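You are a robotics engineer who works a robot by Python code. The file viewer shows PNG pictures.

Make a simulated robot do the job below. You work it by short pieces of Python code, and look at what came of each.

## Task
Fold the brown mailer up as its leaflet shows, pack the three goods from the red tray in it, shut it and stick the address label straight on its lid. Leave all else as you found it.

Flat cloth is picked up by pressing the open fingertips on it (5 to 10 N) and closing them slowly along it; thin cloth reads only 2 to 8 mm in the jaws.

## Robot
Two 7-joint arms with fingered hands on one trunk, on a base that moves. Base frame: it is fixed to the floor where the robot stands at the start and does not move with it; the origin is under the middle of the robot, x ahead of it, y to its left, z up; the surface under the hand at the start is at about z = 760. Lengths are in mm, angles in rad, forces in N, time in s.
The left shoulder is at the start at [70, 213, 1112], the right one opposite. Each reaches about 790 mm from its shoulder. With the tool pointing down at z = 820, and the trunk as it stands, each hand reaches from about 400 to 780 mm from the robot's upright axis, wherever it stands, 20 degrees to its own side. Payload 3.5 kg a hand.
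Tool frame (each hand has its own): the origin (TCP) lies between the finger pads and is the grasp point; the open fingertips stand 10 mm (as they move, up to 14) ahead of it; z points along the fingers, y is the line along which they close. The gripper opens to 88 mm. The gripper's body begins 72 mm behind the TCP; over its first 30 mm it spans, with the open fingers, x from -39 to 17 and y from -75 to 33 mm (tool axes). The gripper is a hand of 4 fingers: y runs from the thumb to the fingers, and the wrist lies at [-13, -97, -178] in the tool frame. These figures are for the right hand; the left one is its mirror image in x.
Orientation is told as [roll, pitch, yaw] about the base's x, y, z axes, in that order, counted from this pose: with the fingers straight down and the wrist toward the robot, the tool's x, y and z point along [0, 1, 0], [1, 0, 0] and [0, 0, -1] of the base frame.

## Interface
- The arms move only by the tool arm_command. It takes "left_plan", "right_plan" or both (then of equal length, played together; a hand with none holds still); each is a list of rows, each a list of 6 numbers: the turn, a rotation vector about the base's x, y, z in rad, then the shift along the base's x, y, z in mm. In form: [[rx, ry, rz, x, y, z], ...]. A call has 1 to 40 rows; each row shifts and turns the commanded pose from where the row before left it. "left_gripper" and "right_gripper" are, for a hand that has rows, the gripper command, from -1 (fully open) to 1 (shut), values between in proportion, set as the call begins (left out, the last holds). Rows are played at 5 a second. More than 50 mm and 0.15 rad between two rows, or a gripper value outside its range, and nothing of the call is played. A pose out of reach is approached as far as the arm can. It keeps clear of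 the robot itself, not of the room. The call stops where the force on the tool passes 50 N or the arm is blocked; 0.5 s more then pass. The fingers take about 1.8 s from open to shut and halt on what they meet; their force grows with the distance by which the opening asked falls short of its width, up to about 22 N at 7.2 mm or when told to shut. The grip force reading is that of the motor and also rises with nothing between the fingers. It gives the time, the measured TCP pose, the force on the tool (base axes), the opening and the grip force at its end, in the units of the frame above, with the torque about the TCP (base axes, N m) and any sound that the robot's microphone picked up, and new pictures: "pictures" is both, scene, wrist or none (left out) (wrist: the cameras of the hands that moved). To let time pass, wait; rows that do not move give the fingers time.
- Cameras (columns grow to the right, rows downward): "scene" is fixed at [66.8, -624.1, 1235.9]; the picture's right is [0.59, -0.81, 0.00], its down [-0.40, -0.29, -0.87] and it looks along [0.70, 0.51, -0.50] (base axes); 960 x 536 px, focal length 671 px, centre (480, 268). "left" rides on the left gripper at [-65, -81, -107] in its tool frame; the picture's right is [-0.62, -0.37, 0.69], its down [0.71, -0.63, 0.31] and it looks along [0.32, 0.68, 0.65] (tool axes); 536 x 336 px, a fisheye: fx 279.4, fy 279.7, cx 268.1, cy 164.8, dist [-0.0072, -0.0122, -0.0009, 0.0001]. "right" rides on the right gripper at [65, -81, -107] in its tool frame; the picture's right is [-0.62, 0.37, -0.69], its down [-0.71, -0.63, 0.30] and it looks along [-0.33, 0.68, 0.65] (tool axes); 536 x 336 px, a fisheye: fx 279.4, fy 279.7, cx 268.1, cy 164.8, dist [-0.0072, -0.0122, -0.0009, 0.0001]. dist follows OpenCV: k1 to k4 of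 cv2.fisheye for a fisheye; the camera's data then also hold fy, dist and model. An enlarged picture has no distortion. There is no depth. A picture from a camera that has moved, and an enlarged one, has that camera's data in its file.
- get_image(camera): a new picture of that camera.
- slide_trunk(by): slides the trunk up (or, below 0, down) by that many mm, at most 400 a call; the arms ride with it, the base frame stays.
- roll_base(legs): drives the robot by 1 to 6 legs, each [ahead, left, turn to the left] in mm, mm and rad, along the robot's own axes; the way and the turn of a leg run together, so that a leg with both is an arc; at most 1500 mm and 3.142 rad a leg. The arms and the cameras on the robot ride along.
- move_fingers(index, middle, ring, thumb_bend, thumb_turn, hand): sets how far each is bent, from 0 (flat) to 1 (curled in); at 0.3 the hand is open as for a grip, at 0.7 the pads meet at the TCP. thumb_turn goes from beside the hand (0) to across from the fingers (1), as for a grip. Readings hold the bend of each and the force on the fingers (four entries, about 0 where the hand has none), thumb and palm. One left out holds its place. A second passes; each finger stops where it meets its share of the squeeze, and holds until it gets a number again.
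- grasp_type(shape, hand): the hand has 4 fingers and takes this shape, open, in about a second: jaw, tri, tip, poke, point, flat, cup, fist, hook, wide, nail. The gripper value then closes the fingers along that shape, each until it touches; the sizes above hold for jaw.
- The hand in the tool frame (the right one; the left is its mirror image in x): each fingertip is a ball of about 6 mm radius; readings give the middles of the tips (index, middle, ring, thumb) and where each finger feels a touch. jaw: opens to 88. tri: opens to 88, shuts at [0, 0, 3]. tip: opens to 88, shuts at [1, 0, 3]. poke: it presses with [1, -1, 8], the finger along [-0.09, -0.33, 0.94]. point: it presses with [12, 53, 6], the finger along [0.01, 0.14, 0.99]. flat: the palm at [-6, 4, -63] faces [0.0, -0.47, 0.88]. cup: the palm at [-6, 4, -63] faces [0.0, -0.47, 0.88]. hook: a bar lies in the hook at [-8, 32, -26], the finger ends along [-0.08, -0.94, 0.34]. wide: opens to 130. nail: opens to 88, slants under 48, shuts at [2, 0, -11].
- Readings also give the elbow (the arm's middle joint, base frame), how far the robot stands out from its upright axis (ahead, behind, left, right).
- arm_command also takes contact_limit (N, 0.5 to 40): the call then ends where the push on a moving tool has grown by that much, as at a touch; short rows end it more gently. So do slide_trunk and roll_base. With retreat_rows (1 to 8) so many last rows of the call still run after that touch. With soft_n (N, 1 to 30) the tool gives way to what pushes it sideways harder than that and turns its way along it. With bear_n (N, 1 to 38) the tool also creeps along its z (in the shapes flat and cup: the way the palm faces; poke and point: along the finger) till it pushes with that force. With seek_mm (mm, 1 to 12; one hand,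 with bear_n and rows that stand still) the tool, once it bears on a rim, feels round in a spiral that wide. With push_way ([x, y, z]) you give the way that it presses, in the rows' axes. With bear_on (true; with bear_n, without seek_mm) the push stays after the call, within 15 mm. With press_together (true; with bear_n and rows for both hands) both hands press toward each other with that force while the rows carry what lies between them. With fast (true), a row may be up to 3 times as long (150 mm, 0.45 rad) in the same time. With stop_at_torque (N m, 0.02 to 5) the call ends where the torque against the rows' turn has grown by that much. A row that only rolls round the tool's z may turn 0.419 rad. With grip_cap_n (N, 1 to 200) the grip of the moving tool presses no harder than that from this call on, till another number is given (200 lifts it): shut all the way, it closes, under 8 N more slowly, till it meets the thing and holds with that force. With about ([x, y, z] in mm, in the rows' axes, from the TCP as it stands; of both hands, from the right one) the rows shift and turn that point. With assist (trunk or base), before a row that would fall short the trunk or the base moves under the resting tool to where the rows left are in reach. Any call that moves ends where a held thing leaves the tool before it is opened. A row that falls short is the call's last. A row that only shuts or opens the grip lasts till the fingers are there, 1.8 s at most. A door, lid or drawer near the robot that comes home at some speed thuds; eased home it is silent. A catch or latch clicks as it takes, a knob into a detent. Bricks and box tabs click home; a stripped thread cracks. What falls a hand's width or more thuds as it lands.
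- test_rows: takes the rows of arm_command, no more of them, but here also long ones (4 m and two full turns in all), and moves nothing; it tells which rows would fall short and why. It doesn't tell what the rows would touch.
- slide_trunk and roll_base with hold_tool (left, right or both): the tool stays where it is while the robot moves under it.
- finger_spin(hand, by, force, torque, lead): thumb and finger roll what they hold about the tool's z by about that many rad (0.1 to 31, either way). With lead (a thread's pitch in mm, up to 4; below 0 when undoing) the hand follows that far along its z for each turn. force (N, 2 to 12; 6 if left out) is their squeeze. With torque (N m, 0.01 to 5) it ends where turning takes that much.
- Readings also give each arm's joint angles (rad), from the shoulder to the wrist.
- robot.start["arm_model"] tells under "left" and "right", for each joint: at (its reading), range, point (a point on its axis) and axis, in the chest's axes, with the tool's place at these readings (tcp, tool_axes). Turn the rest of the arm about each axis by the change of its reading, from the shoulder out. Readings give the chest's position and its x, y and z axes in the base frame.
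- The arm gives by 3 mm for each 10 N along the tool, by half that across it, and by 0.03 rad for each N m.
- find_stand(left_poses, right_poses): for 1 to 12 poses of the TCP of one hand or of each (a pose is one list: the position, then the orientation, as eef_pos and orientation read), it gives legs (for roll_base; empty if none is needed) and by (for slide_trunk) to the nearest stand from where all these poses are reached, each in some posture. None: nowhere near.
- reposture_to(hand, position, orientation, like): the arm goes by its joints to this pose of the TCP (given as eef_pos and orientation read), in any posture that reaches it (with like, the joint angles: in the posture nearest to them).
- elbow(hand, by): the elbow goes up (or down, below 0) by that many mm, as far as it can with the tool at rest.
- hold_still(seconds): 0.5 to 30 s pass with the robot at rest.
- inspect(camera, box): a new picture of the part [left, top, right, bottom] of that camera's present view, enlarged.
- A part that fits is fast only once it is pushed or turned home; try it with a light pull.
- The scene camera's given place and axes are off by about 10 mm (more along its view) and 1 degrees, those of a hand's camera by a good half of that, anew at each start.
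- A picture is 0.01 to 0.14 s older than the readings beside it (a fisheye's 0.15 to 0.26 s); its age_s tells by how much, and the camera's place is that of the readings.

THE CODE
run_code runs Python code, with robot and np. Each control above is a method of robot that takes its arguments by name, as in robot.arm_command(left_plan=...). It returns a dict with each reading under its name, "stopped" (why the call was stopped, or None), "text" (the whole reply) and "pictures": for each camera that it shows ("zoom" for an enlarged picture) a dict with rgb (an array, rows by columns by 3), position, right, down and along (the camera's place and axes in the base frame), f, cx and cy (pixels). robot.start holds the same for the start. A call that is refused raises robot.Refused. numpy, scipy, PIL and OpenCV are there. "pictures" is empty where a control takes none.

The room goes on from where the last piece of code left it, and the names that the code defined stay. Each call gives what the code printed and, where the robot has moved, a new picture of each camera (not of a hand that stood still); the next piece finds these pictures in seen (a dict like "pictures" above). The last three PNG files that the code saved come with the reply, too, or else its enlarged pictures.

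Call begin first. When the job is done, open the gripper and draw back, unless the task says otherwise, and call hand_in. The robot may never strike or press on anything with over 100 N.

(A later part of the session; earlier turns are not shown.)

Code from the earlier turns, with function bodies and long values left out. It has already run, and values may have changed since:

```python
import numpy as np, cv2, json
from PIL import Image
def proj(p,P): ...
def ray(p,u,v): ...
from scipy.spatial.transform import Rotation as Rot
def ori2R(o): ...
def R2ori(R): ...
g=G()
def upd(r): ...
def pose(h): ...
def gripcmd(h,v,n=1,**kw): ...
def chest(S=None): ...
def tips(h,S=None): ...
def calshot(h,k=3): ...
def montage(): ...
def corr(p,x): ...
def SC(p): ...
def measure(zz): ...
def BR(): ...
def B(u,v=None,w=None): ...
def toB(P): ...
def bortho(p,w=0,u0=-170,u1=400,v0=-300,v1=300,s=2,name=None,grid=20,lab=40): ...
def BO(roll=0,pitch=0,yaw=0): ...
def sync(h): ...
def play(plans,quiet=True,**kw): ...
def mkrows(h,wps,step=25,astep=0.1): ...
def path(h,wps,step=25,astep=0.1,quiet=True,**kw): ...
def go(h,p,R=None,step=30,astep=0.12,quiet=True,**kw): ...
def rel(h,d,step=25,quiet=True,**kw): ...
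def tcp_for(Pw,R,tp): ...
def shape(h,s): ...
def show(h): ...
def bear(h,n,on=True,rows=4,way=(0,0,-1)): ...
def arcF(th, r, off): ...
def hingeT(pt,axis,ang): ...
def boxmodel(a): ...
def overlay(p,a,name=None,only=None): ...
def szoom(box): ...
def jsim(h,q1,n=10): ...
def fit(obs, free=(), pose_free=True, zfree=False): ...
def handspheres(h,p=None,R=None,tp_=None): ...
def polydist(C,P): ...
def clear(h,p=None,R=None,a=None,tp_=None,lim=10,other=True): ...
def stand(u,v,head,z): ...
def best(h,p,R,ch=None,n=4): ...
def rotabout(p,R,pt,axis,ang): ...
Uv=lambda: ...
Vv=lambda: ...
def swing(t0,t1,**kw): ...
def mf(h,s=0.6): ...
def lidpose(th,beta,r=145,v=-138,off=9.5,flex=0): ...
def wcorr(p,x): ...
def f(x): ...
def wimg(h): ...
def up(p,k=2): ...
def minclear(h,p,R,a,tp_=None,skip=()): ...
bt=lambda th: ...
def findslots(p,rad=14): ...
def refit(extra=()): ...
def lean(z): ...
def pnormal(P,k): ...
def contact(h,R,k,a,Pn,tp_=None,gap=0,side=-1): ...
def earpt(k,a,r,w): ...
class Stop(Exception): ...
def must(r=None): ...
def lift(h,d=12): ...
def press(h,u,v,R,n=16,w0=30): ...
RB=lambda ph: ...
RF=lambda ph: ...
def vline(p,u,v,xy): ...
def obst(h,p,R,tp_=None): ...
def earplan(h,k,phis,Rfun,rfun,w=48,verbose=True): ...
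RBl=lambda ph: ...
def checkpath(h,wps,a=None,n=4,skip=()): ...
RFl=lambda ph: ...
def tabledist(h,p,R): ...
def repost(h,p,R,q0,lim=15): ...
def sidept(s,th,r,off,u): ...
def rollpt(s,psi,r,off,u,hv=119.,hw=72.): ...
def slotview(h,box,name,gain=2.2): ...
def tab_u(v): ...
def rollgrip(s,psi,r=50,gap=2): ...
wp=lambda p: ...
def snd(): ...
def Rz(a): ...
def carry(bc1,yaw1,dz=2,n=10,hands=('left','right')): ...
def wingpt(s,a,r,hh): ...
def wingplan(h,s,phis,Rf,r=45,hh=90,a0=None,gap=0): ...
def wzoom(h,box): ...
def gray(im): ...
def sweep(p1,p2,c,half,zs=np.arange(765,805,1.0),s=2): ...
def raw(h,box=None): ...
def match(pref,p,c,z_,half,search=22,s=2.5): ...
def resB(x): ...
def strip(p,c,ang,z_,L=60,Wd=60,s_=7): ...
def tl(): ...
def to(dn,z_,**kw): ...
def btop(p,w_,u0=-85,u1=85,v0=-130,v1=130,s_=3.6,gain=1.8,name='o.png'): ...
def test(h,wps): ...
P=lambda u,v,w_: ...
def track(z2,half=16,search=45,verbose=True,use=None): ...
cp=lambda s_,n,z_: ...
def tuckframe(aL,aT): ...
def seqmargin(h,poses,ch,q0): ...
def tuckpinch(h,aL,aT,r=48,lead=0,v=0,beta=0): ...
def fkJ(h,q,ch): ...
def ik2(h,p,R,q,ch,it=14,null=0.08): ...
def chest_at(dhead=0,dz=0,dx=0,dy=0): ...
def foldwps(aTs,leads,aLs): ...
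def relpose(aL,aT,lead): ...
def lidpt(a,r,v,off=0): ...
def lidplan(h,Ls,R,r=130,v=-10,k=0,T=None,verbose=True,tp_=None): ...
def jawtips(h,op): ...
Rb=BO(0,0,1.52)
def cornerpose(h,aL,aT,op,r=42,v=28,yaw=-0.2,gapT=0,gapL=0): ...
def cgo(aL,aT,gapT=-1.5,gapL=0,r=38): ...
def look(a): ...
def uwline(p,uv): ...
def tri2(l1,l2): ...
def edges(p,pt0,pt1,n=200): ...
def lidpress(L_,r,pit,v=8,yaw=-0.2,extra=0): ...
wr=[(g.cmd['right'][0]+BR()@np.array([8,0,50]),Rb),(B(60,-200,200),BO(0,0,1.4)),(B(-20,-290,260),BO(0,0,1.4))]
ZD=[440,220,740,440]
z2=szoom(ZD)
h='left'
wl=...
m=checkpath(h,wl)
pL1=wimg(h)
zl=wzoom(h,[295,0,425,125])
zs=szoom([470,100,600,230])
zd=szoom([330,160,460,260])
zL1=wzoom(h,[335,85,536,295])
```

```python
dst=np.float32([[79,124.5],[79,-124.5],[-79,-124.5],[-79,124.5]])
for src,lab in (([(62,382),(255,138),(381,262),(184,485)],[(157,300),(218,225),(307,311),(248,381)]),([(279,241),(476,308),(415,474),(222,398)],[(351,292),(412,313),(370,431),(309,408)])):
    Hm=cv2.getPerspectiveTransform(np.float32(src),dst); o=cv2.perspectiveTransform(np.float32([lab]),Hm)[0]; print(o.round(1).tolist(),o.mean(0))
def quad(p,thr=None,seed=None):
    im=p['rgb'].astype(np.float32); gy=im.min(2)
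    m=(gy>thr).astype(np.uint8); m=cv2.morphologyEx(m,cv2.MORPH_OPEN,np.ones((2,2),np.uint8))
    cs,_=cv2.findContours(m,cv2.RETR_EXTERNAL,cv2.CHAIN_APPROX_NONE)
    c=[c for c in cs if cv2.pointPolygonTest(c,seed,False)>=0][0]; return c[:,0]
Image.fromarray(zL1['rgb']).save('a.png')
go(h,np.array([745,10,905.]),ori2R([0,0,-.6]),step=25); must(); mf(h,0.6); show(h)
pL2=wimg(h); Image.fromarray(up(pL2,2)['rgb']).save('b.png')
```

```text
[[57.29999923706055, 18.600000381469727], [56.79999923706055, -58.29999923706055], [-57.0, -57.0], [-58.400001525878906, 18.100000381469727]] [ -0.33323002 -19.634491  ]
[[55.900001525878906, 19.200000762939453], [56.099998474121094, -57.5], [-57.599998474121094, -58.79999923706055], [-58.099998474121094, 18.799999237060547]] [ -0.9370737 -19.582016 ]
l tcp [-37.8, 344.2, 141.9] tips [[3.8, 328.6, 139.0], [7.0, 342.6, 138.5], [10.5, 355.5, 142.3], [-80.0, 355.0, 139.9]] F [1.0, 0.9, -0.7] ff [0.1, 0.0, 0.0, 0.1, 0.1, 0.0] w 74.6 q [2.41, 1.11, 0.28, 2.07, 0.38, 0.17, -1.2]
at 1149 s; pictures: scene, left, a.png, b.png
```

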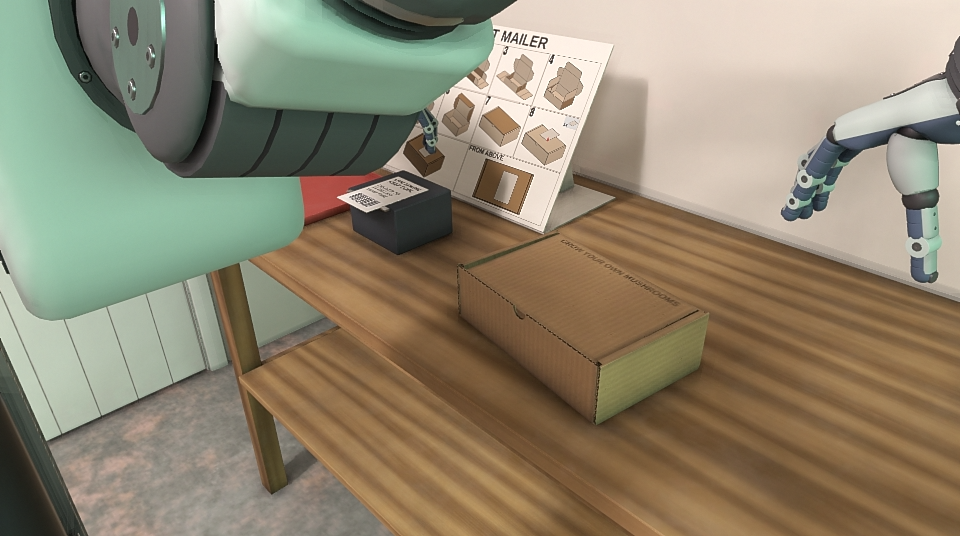

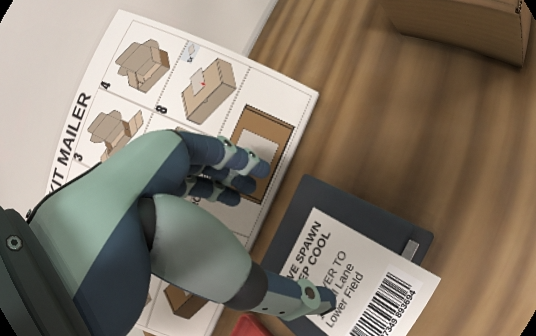

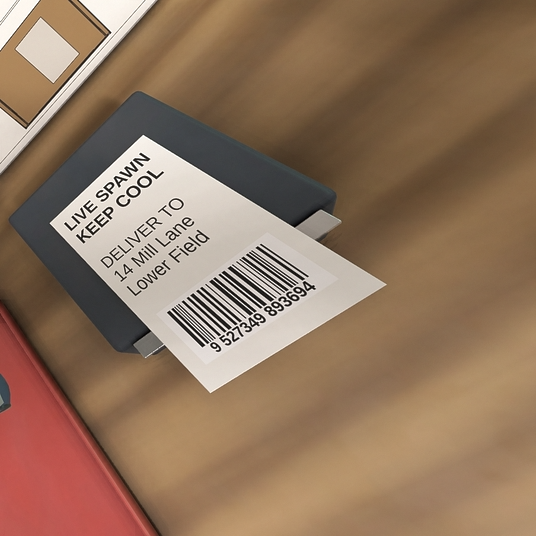

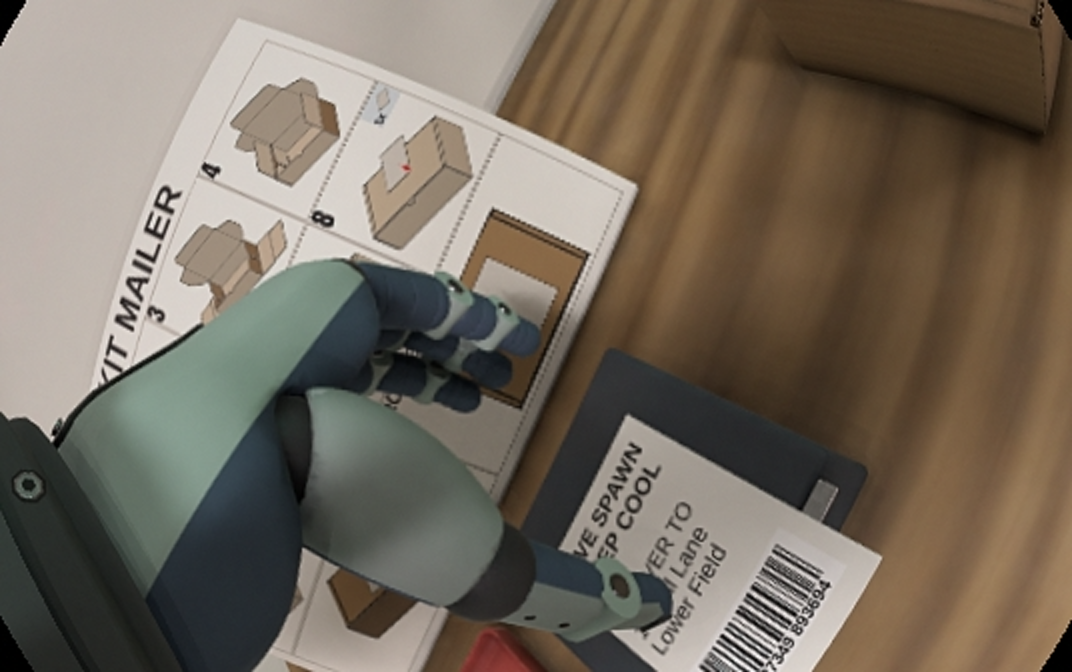

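```python
def tri(obs):
    A=np.zeros((3,3)); b=np.zeros(3)
    for p,uv in obs:
        o,d=ray(p,*uv); d=d/np.linalg.norm(d); Mx=np.eye(3)-np.outer(d,d); A+=Mx; b+=Mx@o
    P=np.linalg.solve(A,b); res=[]
    for p,uv in obs:
        o,d=ray(p,*uv); d=d/np.linalg.norm(d); res.append(round(float(np.linalg.norm(np.cross(P-o,d))),1))
    return P,res
p2=up(pL2,2); LC={}
for nm,obs in dict(BR=[(zL1,(143,135)),(zd,(660,160)),(p2,(628,414))],BL=[(zL1,(50,221)),(zd,(497,89))],FL=[(zL1,(210,392)),(zd,(169,200))],FR=[(zL1,(386,285)),(zd,(328,281)),(p2,(882,555))],barR=[(zL1,(341,222)),(zd,(428,270)),(p2,(837,488))],barL=[(zL1,(143,357)),(zd,(220,167))]).items():
    LC[nm],res=tri(obs); print(nm,LC[nm].round(1),res)
lf=(LC['FL']+LC['FR'])/2; lb=(LC['BL']+LC['BR'])/2; le=(lb-lf); print('len',np.linalg.norm(le),'w',np.linalg.norm(LC['FL']-LC['FR']),np.linalg.norm(LC['BL']-LC['BR'])); le/=np.linalg.norm(le)
print('yaw',np.degrees(np.arctan2(le[1],le[0])),'front mid',lf.round(1),'overhang',(LC['barR']-lf)@le,(LC['barL']-lf)@le)
```

```text
BR [782.3  -7.6 832.6] [0.3, 0.3, 0.6]
BL [797.2  66.1 832.9] [0.6, 0.6]
FL [685.4  89.  832.4] [0.4, 0.4]
FR [670.6  14.4 832.8] [0.6, 0.9, 0.3]
barR [692.   -1.7 831.9] [0.5, 0.7, 0.3]
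barL [712.3  96.6 830.8] [0.3, 0.3]
len 113.98687360283382 w 76.00692210510474 75.21622417225649
yaw -11.371881919780616 front mid [678.   51.7 832.6] overhang 24.263785769595064 24.820493005689418
at 1149 s; pictures: none, as the robot has not moved
```

```python
lyaw=np.arctan2(le[1],le[0]); LE=np.array([np.cos(lyaw),np.sin(lyaw),0]); LN=np.array([-LE[1],LE[0],0])
def pinchR(yaw,beta,delta):
    b=yaw+np.radians(beta); d=np.radians(delta); f=np.array([np.cos(b),np.sin(b),0])
    zt=f*np.cos(d)+np.array([0,0,-np.sin(d)]); yt=f*np.sin(d)+np.array([0,0,np.cos(d)])
    return np.stack([np.cross(yt,zt),yt,zt],1)
def chest_for(x,y,hd,zc): return np.array([x,y,zc],float),Rz(hd)
def segdist_table(P,r):
    # distance of a ball to the table slab (top 760, 45 thick)
    e=np.array([464-658,-493-476],float); e/=np.linalg.norm(e); n=np.array([-e[1],e[0]]); n=n if n[0]>0 else -n
    s_=(P[:2]-[658,476])@n; dz=max(P[2]-760,715-P[2],0); return np.hypot(max(-s_,0),dz)-r
def armtable(pts):
    m=999
    for t in np.linspace(0,1,6): m=min(m,segdist_table(pts[3]*(1-t)+pts[4]*t,48))
    return min(m,segdist_table(pts[5],43))
print(g.S['robot x, y, heading'],g.S['chest position'])
Pg=lf+LE*11; out=[]
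TPc={'right':[[5,8,3],[-9,8,3],[-23,8,0],[0,-8,3]],'left':[[-5,8,3],[9,8,3],[23,8,0],[0,-8,3]]}
for hh,sg in (('right',1),('left',-1)):
  for be in (0,20,35):
    for de in (15,22):
        Rp_=pinchR(lyaw,sg*be,de); pp=tcp_for(Pg,Rp_,[0,0,3]); td=tabledist(hh,pp,Rp_)[0]
        Rb_=pinchR(g.byaw,sg*be,de); pb_=tcp_for(B(-46,-19.6,95),Rb_,[0,0,3])
        for nm,(p_,R_),stands in (('disp',(pp,Rp_),[(220,-174,hd) for hd in (-.25,.1,.45)]+[(270,100,-.2),(290,200,-.2),(200,100,0)]),('box',(pb_,Rb_),[(220,-174,hd) for hd in (-.25,-.6)]+[(170,-110,-.4)])):
            bst=[]
            for st in stands:
                for zc in (1200,1100):
                    q,m,pts=ik2(hh,p_,R_,[0.6,0.6,1.8,1.7,-0.9,-0.4,-2.3],chest_for(*st,zc),it=18)
                    bst.append((round(min(m,armtable(pts)/60),2),st,zc,round(armtable(pts))))
            bst.sort(reverse=True); print(hh,be,de,nm,'handtable',td if nm=='disp' else '',bst[:3])
```

```text
[219.9, -174.3, -0.249] [223.5, -175.0, 1181.1]
right 0 15 disp handtable 6.2 [(np.float64(0.25), (290, 200, -0.2), 1200, 47), (np.float64(0.21), (270, 100, -0.2), 1200, 47), (np.float64(0.17), (200, 100, 0), 1200, 47)]
right 0 15 box handtable  [(np.float64(0.27), (170, -110, -0.4), 1200, 59), (np.float64(0.18), (220, -174, -0.6), 1200, 59), (np.float64(0.11), (220, -174, -0.25), 1200, 59)]
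right 0 22 disp handtable 20.0 [(np.float64(0.16), (290, 200, -0.2), 1200, 60), (np.float64(0.16), (200, 100, 0), 1200, 60), (np.float64(0.12), (270, 100, -0.2), 1200, 60)]
right 0 22 box handtable  [(np.float64(0.19), (170, -110, -0.4), 1200, 76), (np.float64(0.11), (220, -174, -0.6), 1200, 76), (np.float64(0.02), (220, -174, -0.25), 1200, 76)]
right 20 15 disp handtable 15.8 [(np.float64(0.4), (290, 200, -0.2), 1200, 31), (np.float64(0.33), (200, 100, 0), 1200, 31), (np.float64(0.32), (270, 100, -0.2), 1200, 31)]
right 20 15 box handtable  [(np.float64(0.45), (170, -110, -0.4), 1200, 54), (np.float64(0.36), (220, -174, -0.6), 1200, 54), (np.float64(0.3), (170, -110, -0.4), 1100, 54)]
right 20 22 disp handtable 20.0 [(np.float64(0.37), (290, 200, -0.2), 1200, 46), (np.float64(0.34), (200, 100, 0), 1200, 46), (np.float64(0.26), (270, 100, -0.2), 1200, 46)]
right 20 22 box handtable  [(np.float64(0.44), (170, -110, -0.4), 1200, 72), (np.float64(0.31), (220, -174, -0.6), 1200, 72), (np.float64(0.28), (170, -110, -0.4), 1100, 72)]
right 35 15 disp handtable 6.4 [(np.float64(0.12), (290, 200, -0.2), 1200, 7), (np.float64(0.12), (290, 200, -0.2), 1100, 7), (np.float64(0.12), (270, 100, -0.2), 1200, 7)]
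right 35 15 box handtable  [(np.float64(0.58), (170, -110, -0.4), 1200, 38), (np.float64(0.58), (170, -110, -0.4), 1100, 38), (np.float64(0.53), (220, -174, -0.6), 1200, 38)]
right 35 22 disp handtable 20.0 [(np.float64(0.42), (290, 200, -0.2), 1200, 25), (np.float64(0.42), (290, 200, -0.2), 1100, 25), (np.float64(0.42), (270, 100, -0.2), 1200, 25)]
right 35 22 box handtable  [(np.float64(0.61), (170, -110, -0.4), 1200, 58), (np.float64(0.58), (170, -110, -0.4), 1100, 58), (np.float64(0.51), (220, -174, -0.6), 1200, 58)]
left 0 15 disp handtable 6.3 [(np.float64(0.61), (220, -174, 0.45), 1200, 47), (np.float64(0.6), (220, -174, 0.45), 1100, 47), (np.float64(0.41), (220, -174, 0.1), 1100, 47)]
left 0 15 box handtable  [(np.float64(0.2), (170, -110, -0.4), 1200, 55), (np.float64(0.14), (220, -174, -0.25), 1200, 55), (np.float64(0.09), (220, -174, -0.6), 1200, 55)]
left 0 22 disp handtable 22.7 [(np.float64(0.62), (220, -174, 0.45), 1200, 60), (np.float64(0.61), (220, -174, 0.45), 1100, 60), (np.float64(0.43), (220, -174, 0.1), 1200, 60)]
left 0 22 box handtable  [(np.float64(0.15), (170, -110, -0.4), 1200, 73), (np.float64(0.06), (220, -174, -0.25), 1200, 73), (np.float64(-0.01), (220, -174, -0.6), 1200, 73)]
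left 20 15 disp handtable 15.8 [(np.float64(0.52), (220, -174, 0.45), 1100, 31), (np.float64(0.52), (220, -174, 0.1), 1200, 31), (np.float64(0.52), (220, -174, 0.1), 1100, 31)]
left 20 15 box handtable  [(np.float64(0.37), (170, -110, -0.4), 1200, 34), (np.float64(0.3), (220, -174, -0.25), 1200, 34), (np.float64(0.23), (220, -174, -0.6), 1200, 34)]
left 20 22 disp handtable 26.1 [(np.float64(0.77), (220, -174, 0.45), 1100, 46), (np.float64(0.66), (220, -174, 0.45), 1200, 46), (np.float64(0.59), (220, -174, 0.1), 1100, 46)]
left 20 22 box handtable  [(np.float64(0.32), (170, -110, -0.4), 1200, 54), (np.float64(0.24), (220, -174, -0.25), 1200, 54), (np.float64(0.15), (220, -174, -0.6), 1200, 54)]
left 35 15 disp handtable 6.3 [(np.float64(0.11), (290, 200, -0.2), 1200, 7), (np.float64(0.11), (290, 200, -0.2), 1100, 7), (np.float64(0.11), (270, 100, -0.2), 1200, 7)]
left 35 15 box handtable  [(np.float64(0.22), (220, -174, -0.25), 1200, 13), (np.float64(0.22), (220, -174, -0.25), 1100, 13), (np.float64(0.22), (220, -174, -0.6), 1200, 13)]
left 35 22 disp handtable 24.9 [(np.float64(0.42), (270, 100, -0.2), 1200, 25), (np.float64(0.42), (220, -174, 0.45), 1200, 25), (np.float64(0.42), (220, -174, 0.45), 1100, 25)]
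left 35 22 box handtable  [(np.float64(0.52), (170, -110, -0.4), 1200, 37), (np.float64(0.44), (220, -174, -0.25), 1200, 37), (np.float64(0.39), (170, -110, -0.4), 1100, 37)]
at 1149 s; pictures: none, as the robot has not moved
```

```python
h='left'; ch=chest()
def layR(beta,sig): return Rot.from_rotvec(np.radians(sig)*Vv()).as_matrix()@pinchR(g.byaw,beta,0)
for be in (-20,-28,-35):
  for dh in (0,0.2):
    chh=chest_at(dh)
    Rp_=pinchR(lyaw,be,21); pp=tcp_for(Pg,Rp_,[0,0,3])
    q,m,pts=ik2(h,pp,Rp_,[0.6,0.6,1.8,1.7,-0.9,-0.4,-2.3],chh,it=30); print(be,dh,'disp',round(m,2),q.round(2),round(armtable(pts)),tabledist(h,pp,Rp_),pts[3].round())
    q,m,pts=ik2(h,pp-LE*70+[0,0,15],Rp_,q,chh,it=20); print('    pre',round(m,2),q.round(2))
    Rb_=layR(be,17); pb_=tcp_for(B(-43,-19.6,103),Rb_,[0,0,3])
    q,m,pts=ik2(h,pb_,Rb_,q,chh,it=30); print('    box',round(m,2),q.round(2),round(armtable(pts)),minclear(h,pb_,Rb_,g.a,tp_=TPc[h]))
```

```text
-20 0 disp 0.22 [-0.22  0.99  2.21  1.5  -1.25 -0.54 -1.99] 44 (np.float64(25.8), 'tip3') [ 376.  249. 1000.]
    pre 0.11 [-0.49  1.05  2.3   1.66 -1.36 -0.61 -2.04]
    box 0.28 [ 0.16  0.27  1.75  1.58 -1.07 -0.31 -2.72] 42 (np.float64(17.7), 'T:thumb')
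-20 0.2 disp 0.43 [ 0.1   0.93  2.01  1.47 -1.03 -0.56 -2.06] 44 (np.float64(25.8), 'tip3') [342. 254. 985.]
    pre 0.33 [-0.14  1.05  2.07  1.67 -1.14 -0.6  -2.12]
    box 0.35 [ 0.27  0.15  1.61  1.46 -1.01 -0.29 -2.65] 42 (np.float64(17.7), 'T:thumb')
-28 0 disp 0.24 [-0.17  1.01  2.2   1.4  -1.22 -0.68 -1.86] 33 (np.float64(25.8), 'tip3') [ 385.  250. 1004.]
    pre 0.12 [-0.45  1.08  2.29  1.58 -1.34 -0.72 -1.92]
    box 0.41 [ 0.2   0.34  1.75  1.59 -0.98 -0.34 -2.6 ] 30 (np.float64(17.6), 'T:thumb')
-28 0.2 disp 0.48 [ 0.15  0.94  2.    1.38 -0.99 -0.7  -1.95] 33 (np.float64(25.8), 'tip3') [352. 256. 989.]
    pre 0.37 [-0.07  1.08  2.05  1.6  -1.1  -0.71 -2.01]
    box 0.47 [ 0.31  0.22  1.62  1.47 -0.91 -0.33 -2.53] 30 (np.float64(17.6), 'T:thumb')
-35 0 disp 0.27 [-0.13  1.    2.22  1.31 -1.2  -0.81 -1.76] 22 (np.float64(22.1), 'wrist') [ 393.  247. 1002.]
    pre 0.14 [-0.4   1.09  2.29  1.49 -1.33 -0.82 -1.81]
    box 0.52 [ 0.24  0.39  1.74  1.58 -0.91 -0.39 -2.48] 19 (np.float64(17.5), 'T:thumb')
-35 0.2 disp 0.52 [ 0.2   0.93  2.01  1.29 -0.95 -0.84 -1.87] 22 (np.float64(22.1), 'wrist') [362. 253. 989.]
    pre 0.4 [-0.01  1.08  2.04  1.52 -1.06 -0.83 -1.92]
    box 0.58 [ 0.35  0.25  1.62  1.46 -0.83 -0.39 -2.42] 19 (np.float64(17.5), 'T:thumb')
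at 1149 s; pictures: none, as the robot has not moved
```

```python
go(h,np.array([750,10,960.]),step=25)
r=upd(robot.roll_base(legs=[[0,0,0.25]])); print(r['stopped'],r['robot x, y, heading']); sync('left'); sync('right'); show('left'); print(pose('left')[0],pose('right')[0])
gripcmd(h,0.35,n=3); sync(h)
BE,DE=-25,21
Rp_=pinchR(lyaw,BE,DE); pp=tcp_for(Pg,Rp_,[0,0,3])
ppre=pp-LE*55+[0,0,75]
q1,m,pts=ik2(h,ppre,Rp_,[0.2,0.95,2.0,1.5,-1,-0.7,-2.0],chest(),it=25); print(q1.round(2),m)
qa=np.array(g.S['left_joint angles'])
for t in np.linspace(0,1,9):
    p_,R_,J,pts=fkJ(h,qa+(q1-qa)*t,chest()); print(round(t,2),p_.round(),minclear(h,p_,R_,g.a)[0],obst(h,p_,R_),tabledist(h,p_,R_)[0],round(armtable(pts)),pts[3].round())
```

```text
None [220.0, -173.4, 0.007]
l tcp [-133.4, 439.9, 197.3] tips [[-89.2, 435.1, 194.4], [-89.6, 449.4, 193.9], [-89.4, 462.8, 197.6], [-176.9, 440.0, 195.3]] F [-0.4, -0.0, 0.3] ff [0.1, 0.0, 0.1, 0.1, 0.0, 0.0] w 74.6 q [2.61, 1.11, 0.29, 2.09, 0.54, 0.06, -1.13]
[687.9 132.6 960.3] [ 631.6 -500.8 1022.4]
[ 0.14  1.23  1.88  1.86 -1.05 -0.52 -2.1 ] 0.41800963353486176
0.0 [687. 135. 962.] 99 (121, 'dispTop:tip0') 190.7 337 [ 383.  299. 1285.]
0.12 [688.  65. 935.] 99 (92, 'label:tip3') 163.6 297 [ 410.  299. 1254.]
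0.25 [683.   6. 920.] 99 (73, 'label:tip3') 145.6 258 [ 426.  299. 1216.]
0.38 [677. -34. 915.] 99 (73, 'label:tip3') 137.4 220 [ 430.  300. 1177.]
0.5 [673. -54. 916.] 99 (79, 'dispTop:tip3') 135.1 185 [ 422.  301. 1139.]
0.62 [670. -50. 917.] 99 (78, 'dispTop:tip3') 134.0 152 [ 404.  302. 1106.]
0.75 [665. -27. 916.] 99 (68, 'label:tip3') 125.9 126 [ 378.  303. 1080.]
0.88 [654.  13. 912.] 99 (59, 'label:tip3') 115.3 116 [ 347.  305. 1064.]
1.0 [633.  62. 909.] 99 (70, 'label:tip3') 116.0 128 [ 314.  308. 1057.]
at 1156 s; pictures: scene, right, left
```

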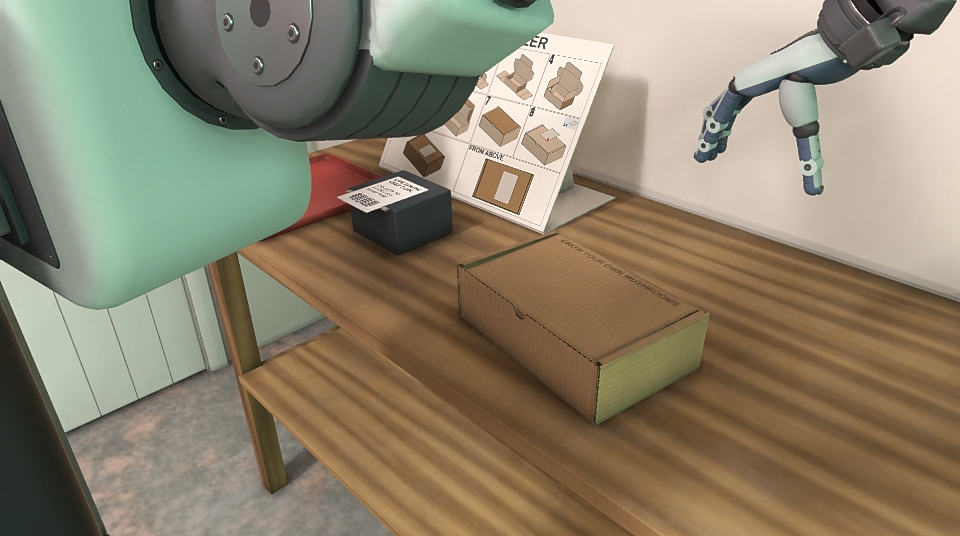

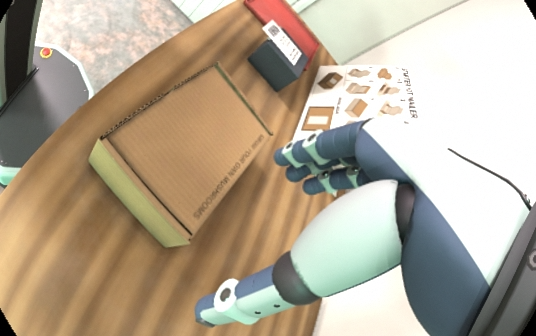

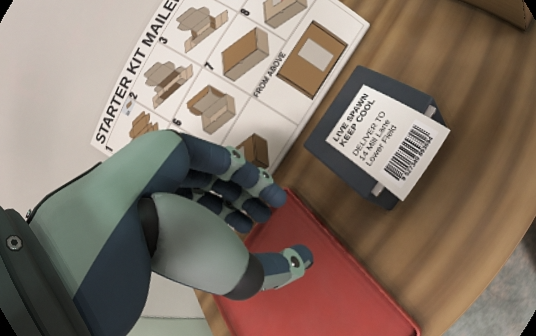

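```python
ppre=pp-LE*55+[0,0,95]
q1,m,pts=ik2(h,ppre,Rp_,q1,chest(),it=15)
r=upd(robot.reposture_to(hand=h,position=list(map(float,ppre)),orientation=list(map(float,R2ori(Rp_))),like=list(map(float,q1)))); sync(h); print(r['stopped'],pose(h)[0],np.round(r['left_joint angles'],2),r['left_elbow'])
wl=[(pp-LE*45+[0,0,10],Rp_),(pp-LE*32,Rp_)]
checkpath(h,wl+[(pp,Rp_)])
for w_ in wl+[(pp,Rp_)]: print(tabledist(h,*w_),obst(h,*w_))
```

```text
None [632.7  63.  929. ] [ 0.22  1.3   1.79  1.94 -1.07 -0.47 -2.1 ] [315.0, 310.9, 1080.0]
[(99.0, '@0'), (11.0, 'label:thumb@2'), (498.0, 'hand@0')]
every row is in reach
(np.float64(53.1), 'flange') (30, 'label:tip2')
(np.float64(38.0), 'flange') (16, 'label:tip2')
(np.float64(28.9), 'cam') (11, 'label:thumb')
at 1163 s; pictures: scene, left
```

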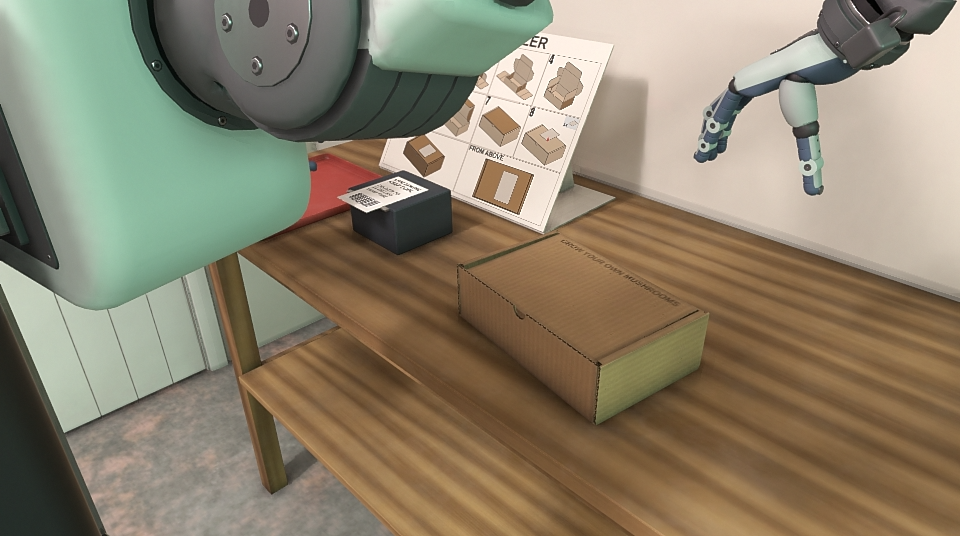

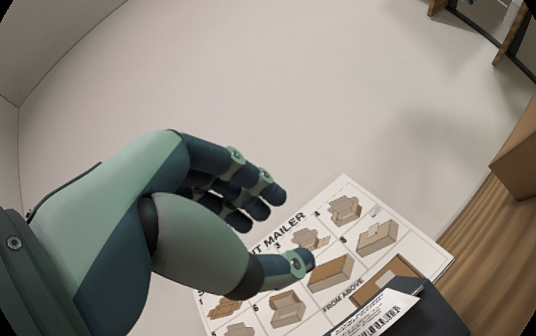

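```python
Pg=lf+LE*13-LN*4; pp=tcp_for(Pg,Rp_,[0,0,3])
wl=[(pp-LE*50+[0,0,10],Rp_),(pp-LE*30,Rp_)]
path(h,wl,step=12); must(); go(h,pp-LE*30,Rp_); mf(h,0.5)
def ltl():
    T=tips(h)-lf; print('tips s,n,dz',np.c_[T@LE,T@LN,T[:,2]].round(1).tolist(),'F',np.round(np.array(g.S[h+'_force'])@np.c_[LE,LN,[0,0,1]],1),g.S[h+'_finger forces'],'w',g.S[h+'_gripper_width'],g.S['stopped'],snd())
ltl(); print(np.round(g.S['left_joint angles'],2))
def drawlab(p,C=None,name=None,tipsh=None,gain=1):
    im=np.clip(p['rgb']*float(gain),0,255).astype(np.uint8); C=np.array([LC[k] for k in ('FL','FR','BR','BL')]) if C is None else C
    Q=np.vstack([np.linspace(C[i],C[(i+1)%4],8) for i in range(4)]); uv=proj(p,Q)
    for i in range(len(uv)-1): cv2.line(im,tuple((uv[i]*8).astype(int)),tuple((uv[i+1]*8).astype(int)),(0,255,255),1,cv2.LINE_AA,3)
    if tipsh:
        for T in tips(tipsh):
            u_=proj(p,T); rr=6.2*p['f']/np.linalg.norm(T-p['position']); cv2.circle(im,tuple(int(x) for x in u_),int(rr),(255,255,0),1)
    if name: Image.fromarray(im).save(name)
    return im
zd=szoom([290,140,460,260]); drawlab(zd,name='a.png',tipsh=h)
w=wzoom(h,[220,130,440,336]); drawlab(w,name='b.png',tipsh=h)
```

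```text
tips s,n,dz [[-12.5, -13.4, 16.7], [-7.3, -0.2, 18.1], [-3.3, 13.1, 19.5], [-24.7, -2.4, -21.1]] F [ 0.6  0.1 -0.2] [0.0, 0.0, 0.0, 0.1, 0.0, 0.1] w 27.0 None []
[ 0.21  0.96  1.83  1.46 -1.1  -0.62 -1.99]
at 1169 s; pictures: scene, left, a.png, b.png
```

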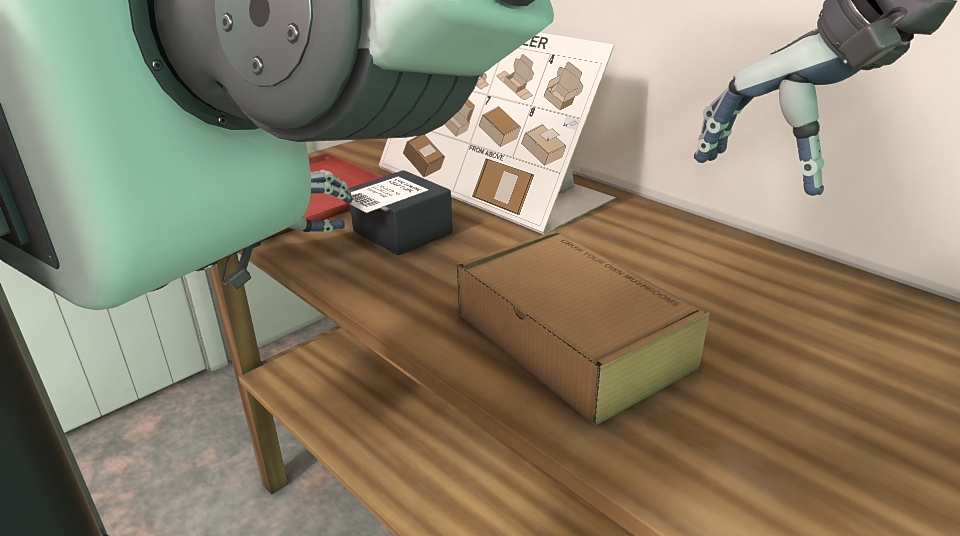

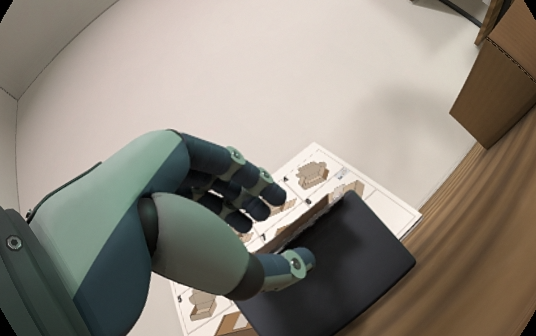

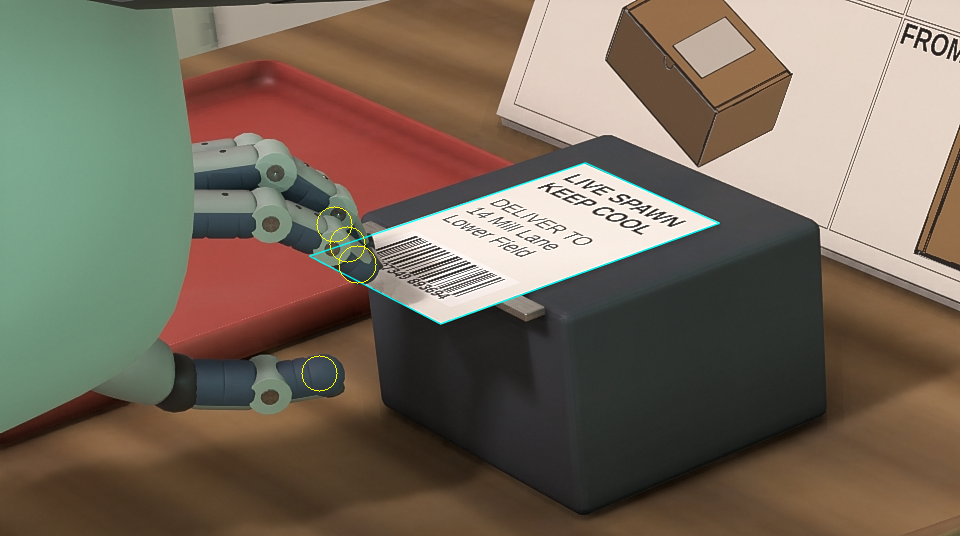

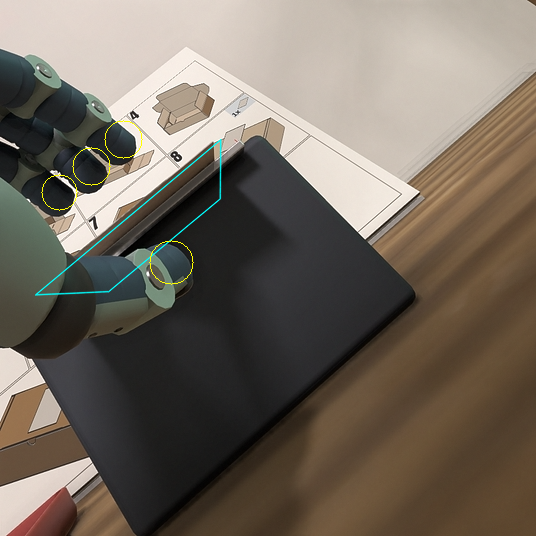

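```python
go(h,pp+[0,0,1.5]-LE*1,Rp_,step=5,contact_limit=2.5); ltl(); must()
gripcmd(h,0.72,n=3); ltl()
T=tips(h)-lf; dz=(T[0,2]+T[3,2])/2; print('mid',dz)
if abs(dz)>0.7: go(h,g.cmd[h][0]-[0,0,dz],step=2); ltl()
gripcmd(h,1,n=6,grip_cap_n=8); ltl(); print(mf(h,0.6))
zd=szoom([290,140,460,260]); drawlab(zd,name='a.png')
w=wzoom(h,[220,130,440,336]); drawlab(w,name='b.png',gain=1.3)
```

```text
tips s,n,dz [[16.9, -12.7, 20.0], [22.1, 0.5, 21.3], [26.1, 13.8, 22.8], [4.6, -1.7, -17.8]] F [-0.9  0.1 -0.3] [0.1, 0.0, 0.1, 0.0, 0.0, 0.1] w 27.0 None []
tips s,n,dz [[13.4, -10.1, 13.5], [18.6, 1.3, 14.1], [22.5, 15.9, 14.2], [6.1, -2.5, -9.5]] F [ 0.4 -0.5 -0.2] [0.0, 0.1, 0.0, 0.0, 0.1, 0.0] w 13.9 None []
mid 2.042268391967241
tips s,n,dz [[14.5, -11.3, 10.9], [18.6, 0.6, 12.2], [22.5, 15.2, 12.3], [6.1, -3.2, -11.4]] F [-0.1 -0.2  0.1] [0.0, 0.1, 0.0, 0.1, 0.0, 0.0] w 13.7 None []
tips s,n,dz [[12.0, -12.3, 5.8], [18.3, 0.7, 7.0], [20.0, 15.8, 6.8], [9.8, -5.5, -1.5]] F [ 1.6 -1.5  4. ] [5.5, 2.0, 2.7, 0.1, 6.1, 0.0] w 0.1 None []
[ 1.1  -0.36  4.22]
at 1178 s; pictures: scene, left, a.png, b.png
```

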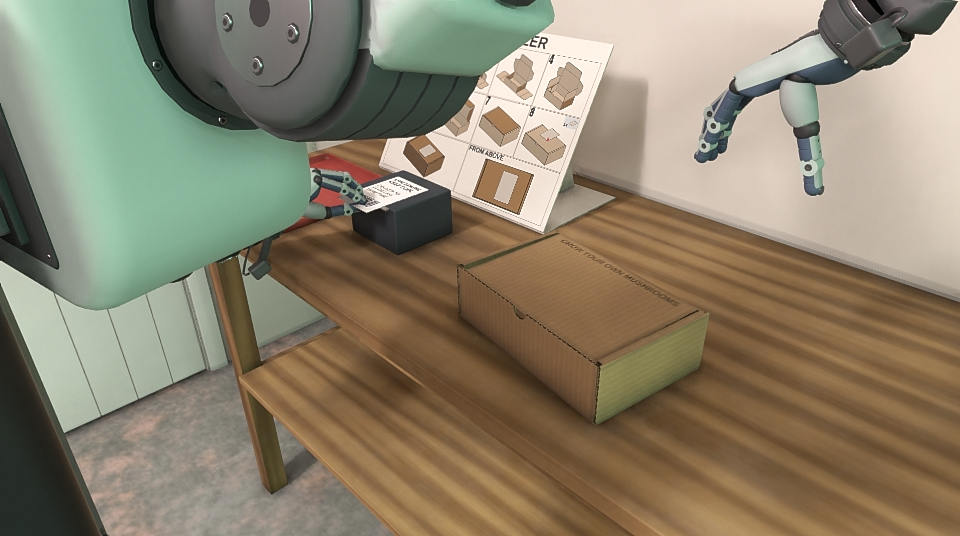

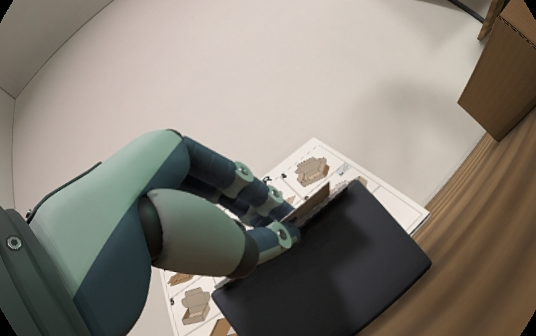

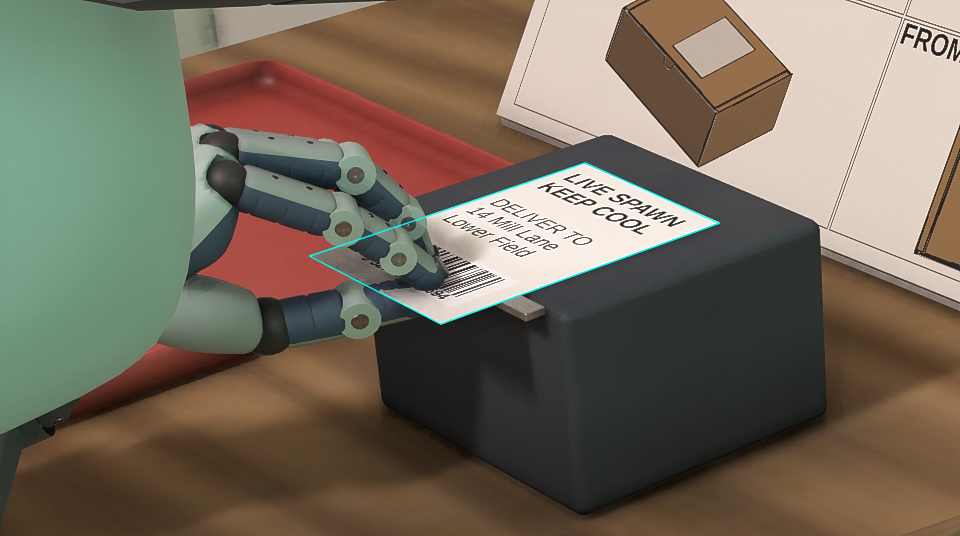

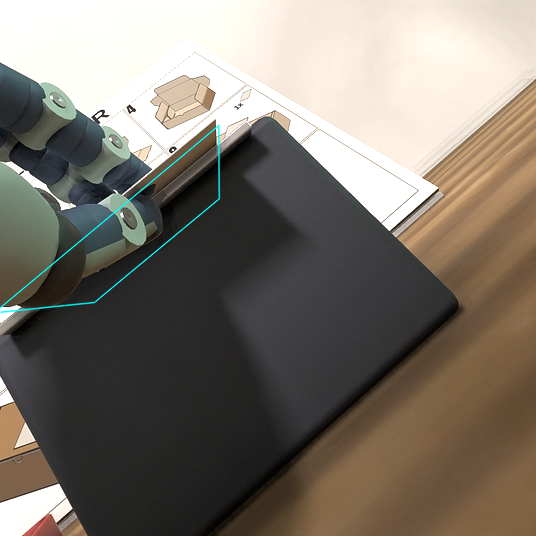

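```python
go(h,g.cmd[h][0]+[0,0,3],step=1.5); ltl(); print(mf(h,0.6))
for k in range(5):
    go(h,g.cmd[h][0]-LE*2.5+[0,0,0.7],step=2.5,contact_limit=5); ltl()
    if not g.ok: break
zd=szoom([290,140,460,260]); drawlab(zd,name='a.png')
```

```text
tips s,n,dz [[13.6, -11.0, 5.7], [18.4, 1.4, 7.6], [20.8, 15.3, 7.3], [8.9, -4.3, -1.8]] F [ 2.2 -2.3  1.1] [5.3, 1.2, 1.4, 0.1, 6.6, 0.0] w 0.0 None []
[ 1.14 -2.05  1.37]
tips s,n,dz [[9.4, -10.3, 7.0], [16.1, 1.2, 8.7], [18.6, 15.7, 7.9], [8.0, -5.4, -0.7]] F [-1.   0.8  1.2] [4.6, 0.9, 1.2, 0.0, 6.4, 0.0] w 0.0 None []
tips s,n,dz [[7.5, -11.2, 8.3], [13.7, 1.2, 9.5], [16.2, 15.7, 8.7], [5.6, -5.3, 0.1]] F [-0.3  0.5 -0.4] [4.3, 0.9, 1.0, 0.0, 6.0, 0.0] w 0.0 None []
tips s,n,dz [[6.0, -9.5, 9.9], [12.3, 3.0, 11.1], [14.8, 17.5, 10.3], [4.1, -3.6, 1.7]] F [ 0.2 -0.2  0.2] [4.6, 0.9, 0.9, 0.1, 6.0, 0.0] w 0.0 None []
tips s,n,dz [[2.7, -10.3, 9.4], [9.0, 2.1, 10.6], [11.5, 16.6, 9.8], [0.8, -4.5, 1.2]] F [ 1.1  0.1 -0.1] [4.9, 1.0, 1.2, 0.0, 6.6, 0.1] w 0.0 None []
tips s,n,dz [[1.9, -9.8, 11.1], [8.2, 2.6, 12.3], [10.7, 17.1, 11.5], [-0.0, -3.9, 2.9]] F [-0.9  0.2 -0.3] [4.7, 1.0, 1.0, 0.1, 6.5, 0.1] w 0.0 None []
at 1186 s; pictures: scene, left, a.png
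```

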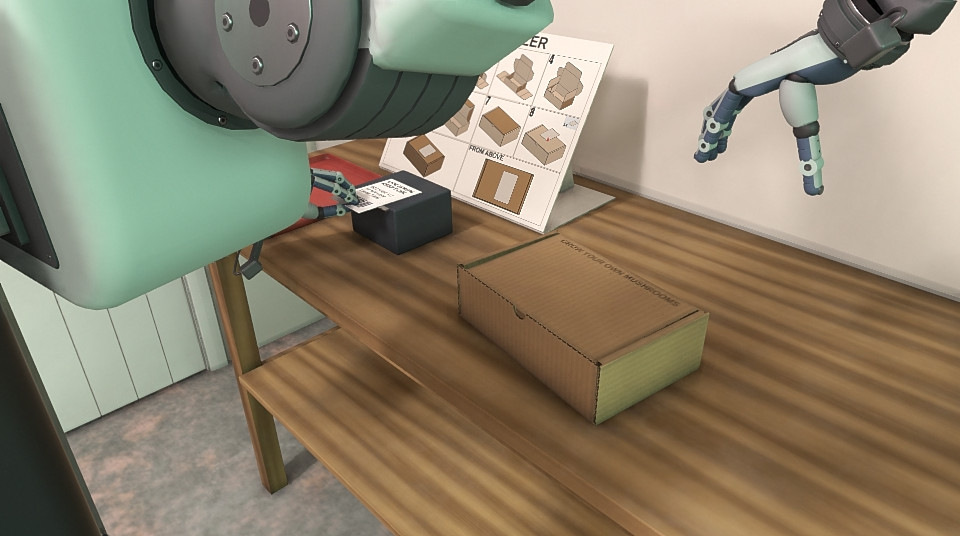

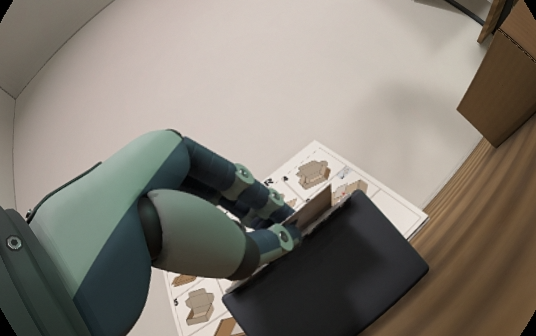

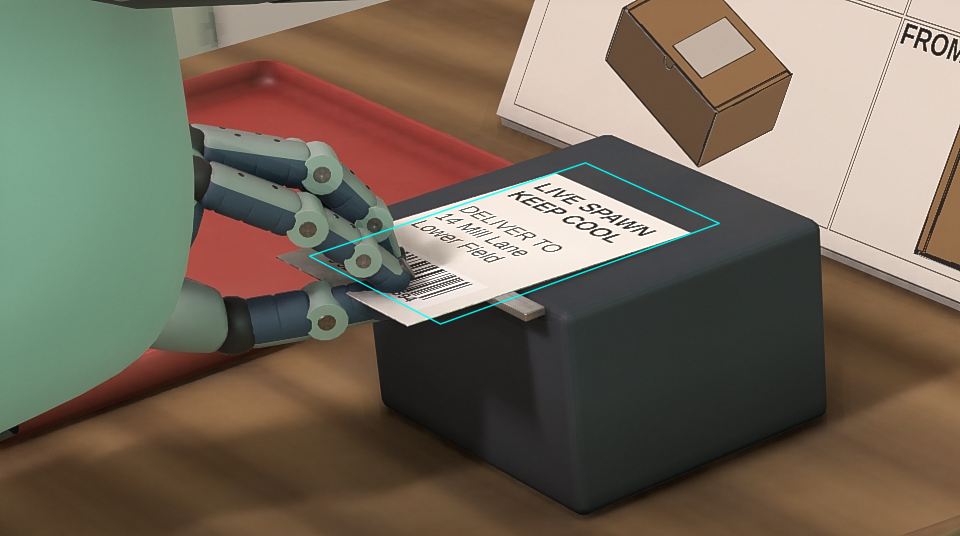

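```python
go(h,g.cmd[h][0]-LE*5+[0,0,25],step=3); ltl()
zd=szoom([290,120,460,240]); drawlab(zd,name='a.png')
go(h,g.cmd[h][0]+[0,0,40],step=5); mf(h,1); ltl()
zd=szoom([290,100,460,240]); drawlab(zd,name='b.png')
```

```text
tips s,n,dz [[-4.3, -9.5, 35.3], [0.7, 2.7, 35.0], [5.0, 17.3, 34.7], [-6.3, -3.8, 27.1]] F [ 0.1 -0.8 -0.3] [4.5, 0.5, 0.8, 0.1, 5.8, 0.0] w 0.0 None []
tips s,n,dz [[-4.1, -9.9, 75.9], [0.9, 2.4, 75.6], [5.2, 16.9, 75.3], [-6.1, -4.2, 67.7]] F [-0.1  0.1  0.6] [4.5, 0.3, 1.0, 0.0, 6.0, 0.0] w 0.0 None []
at 1194 s; pictures: scene, left, a.png, b.png
```

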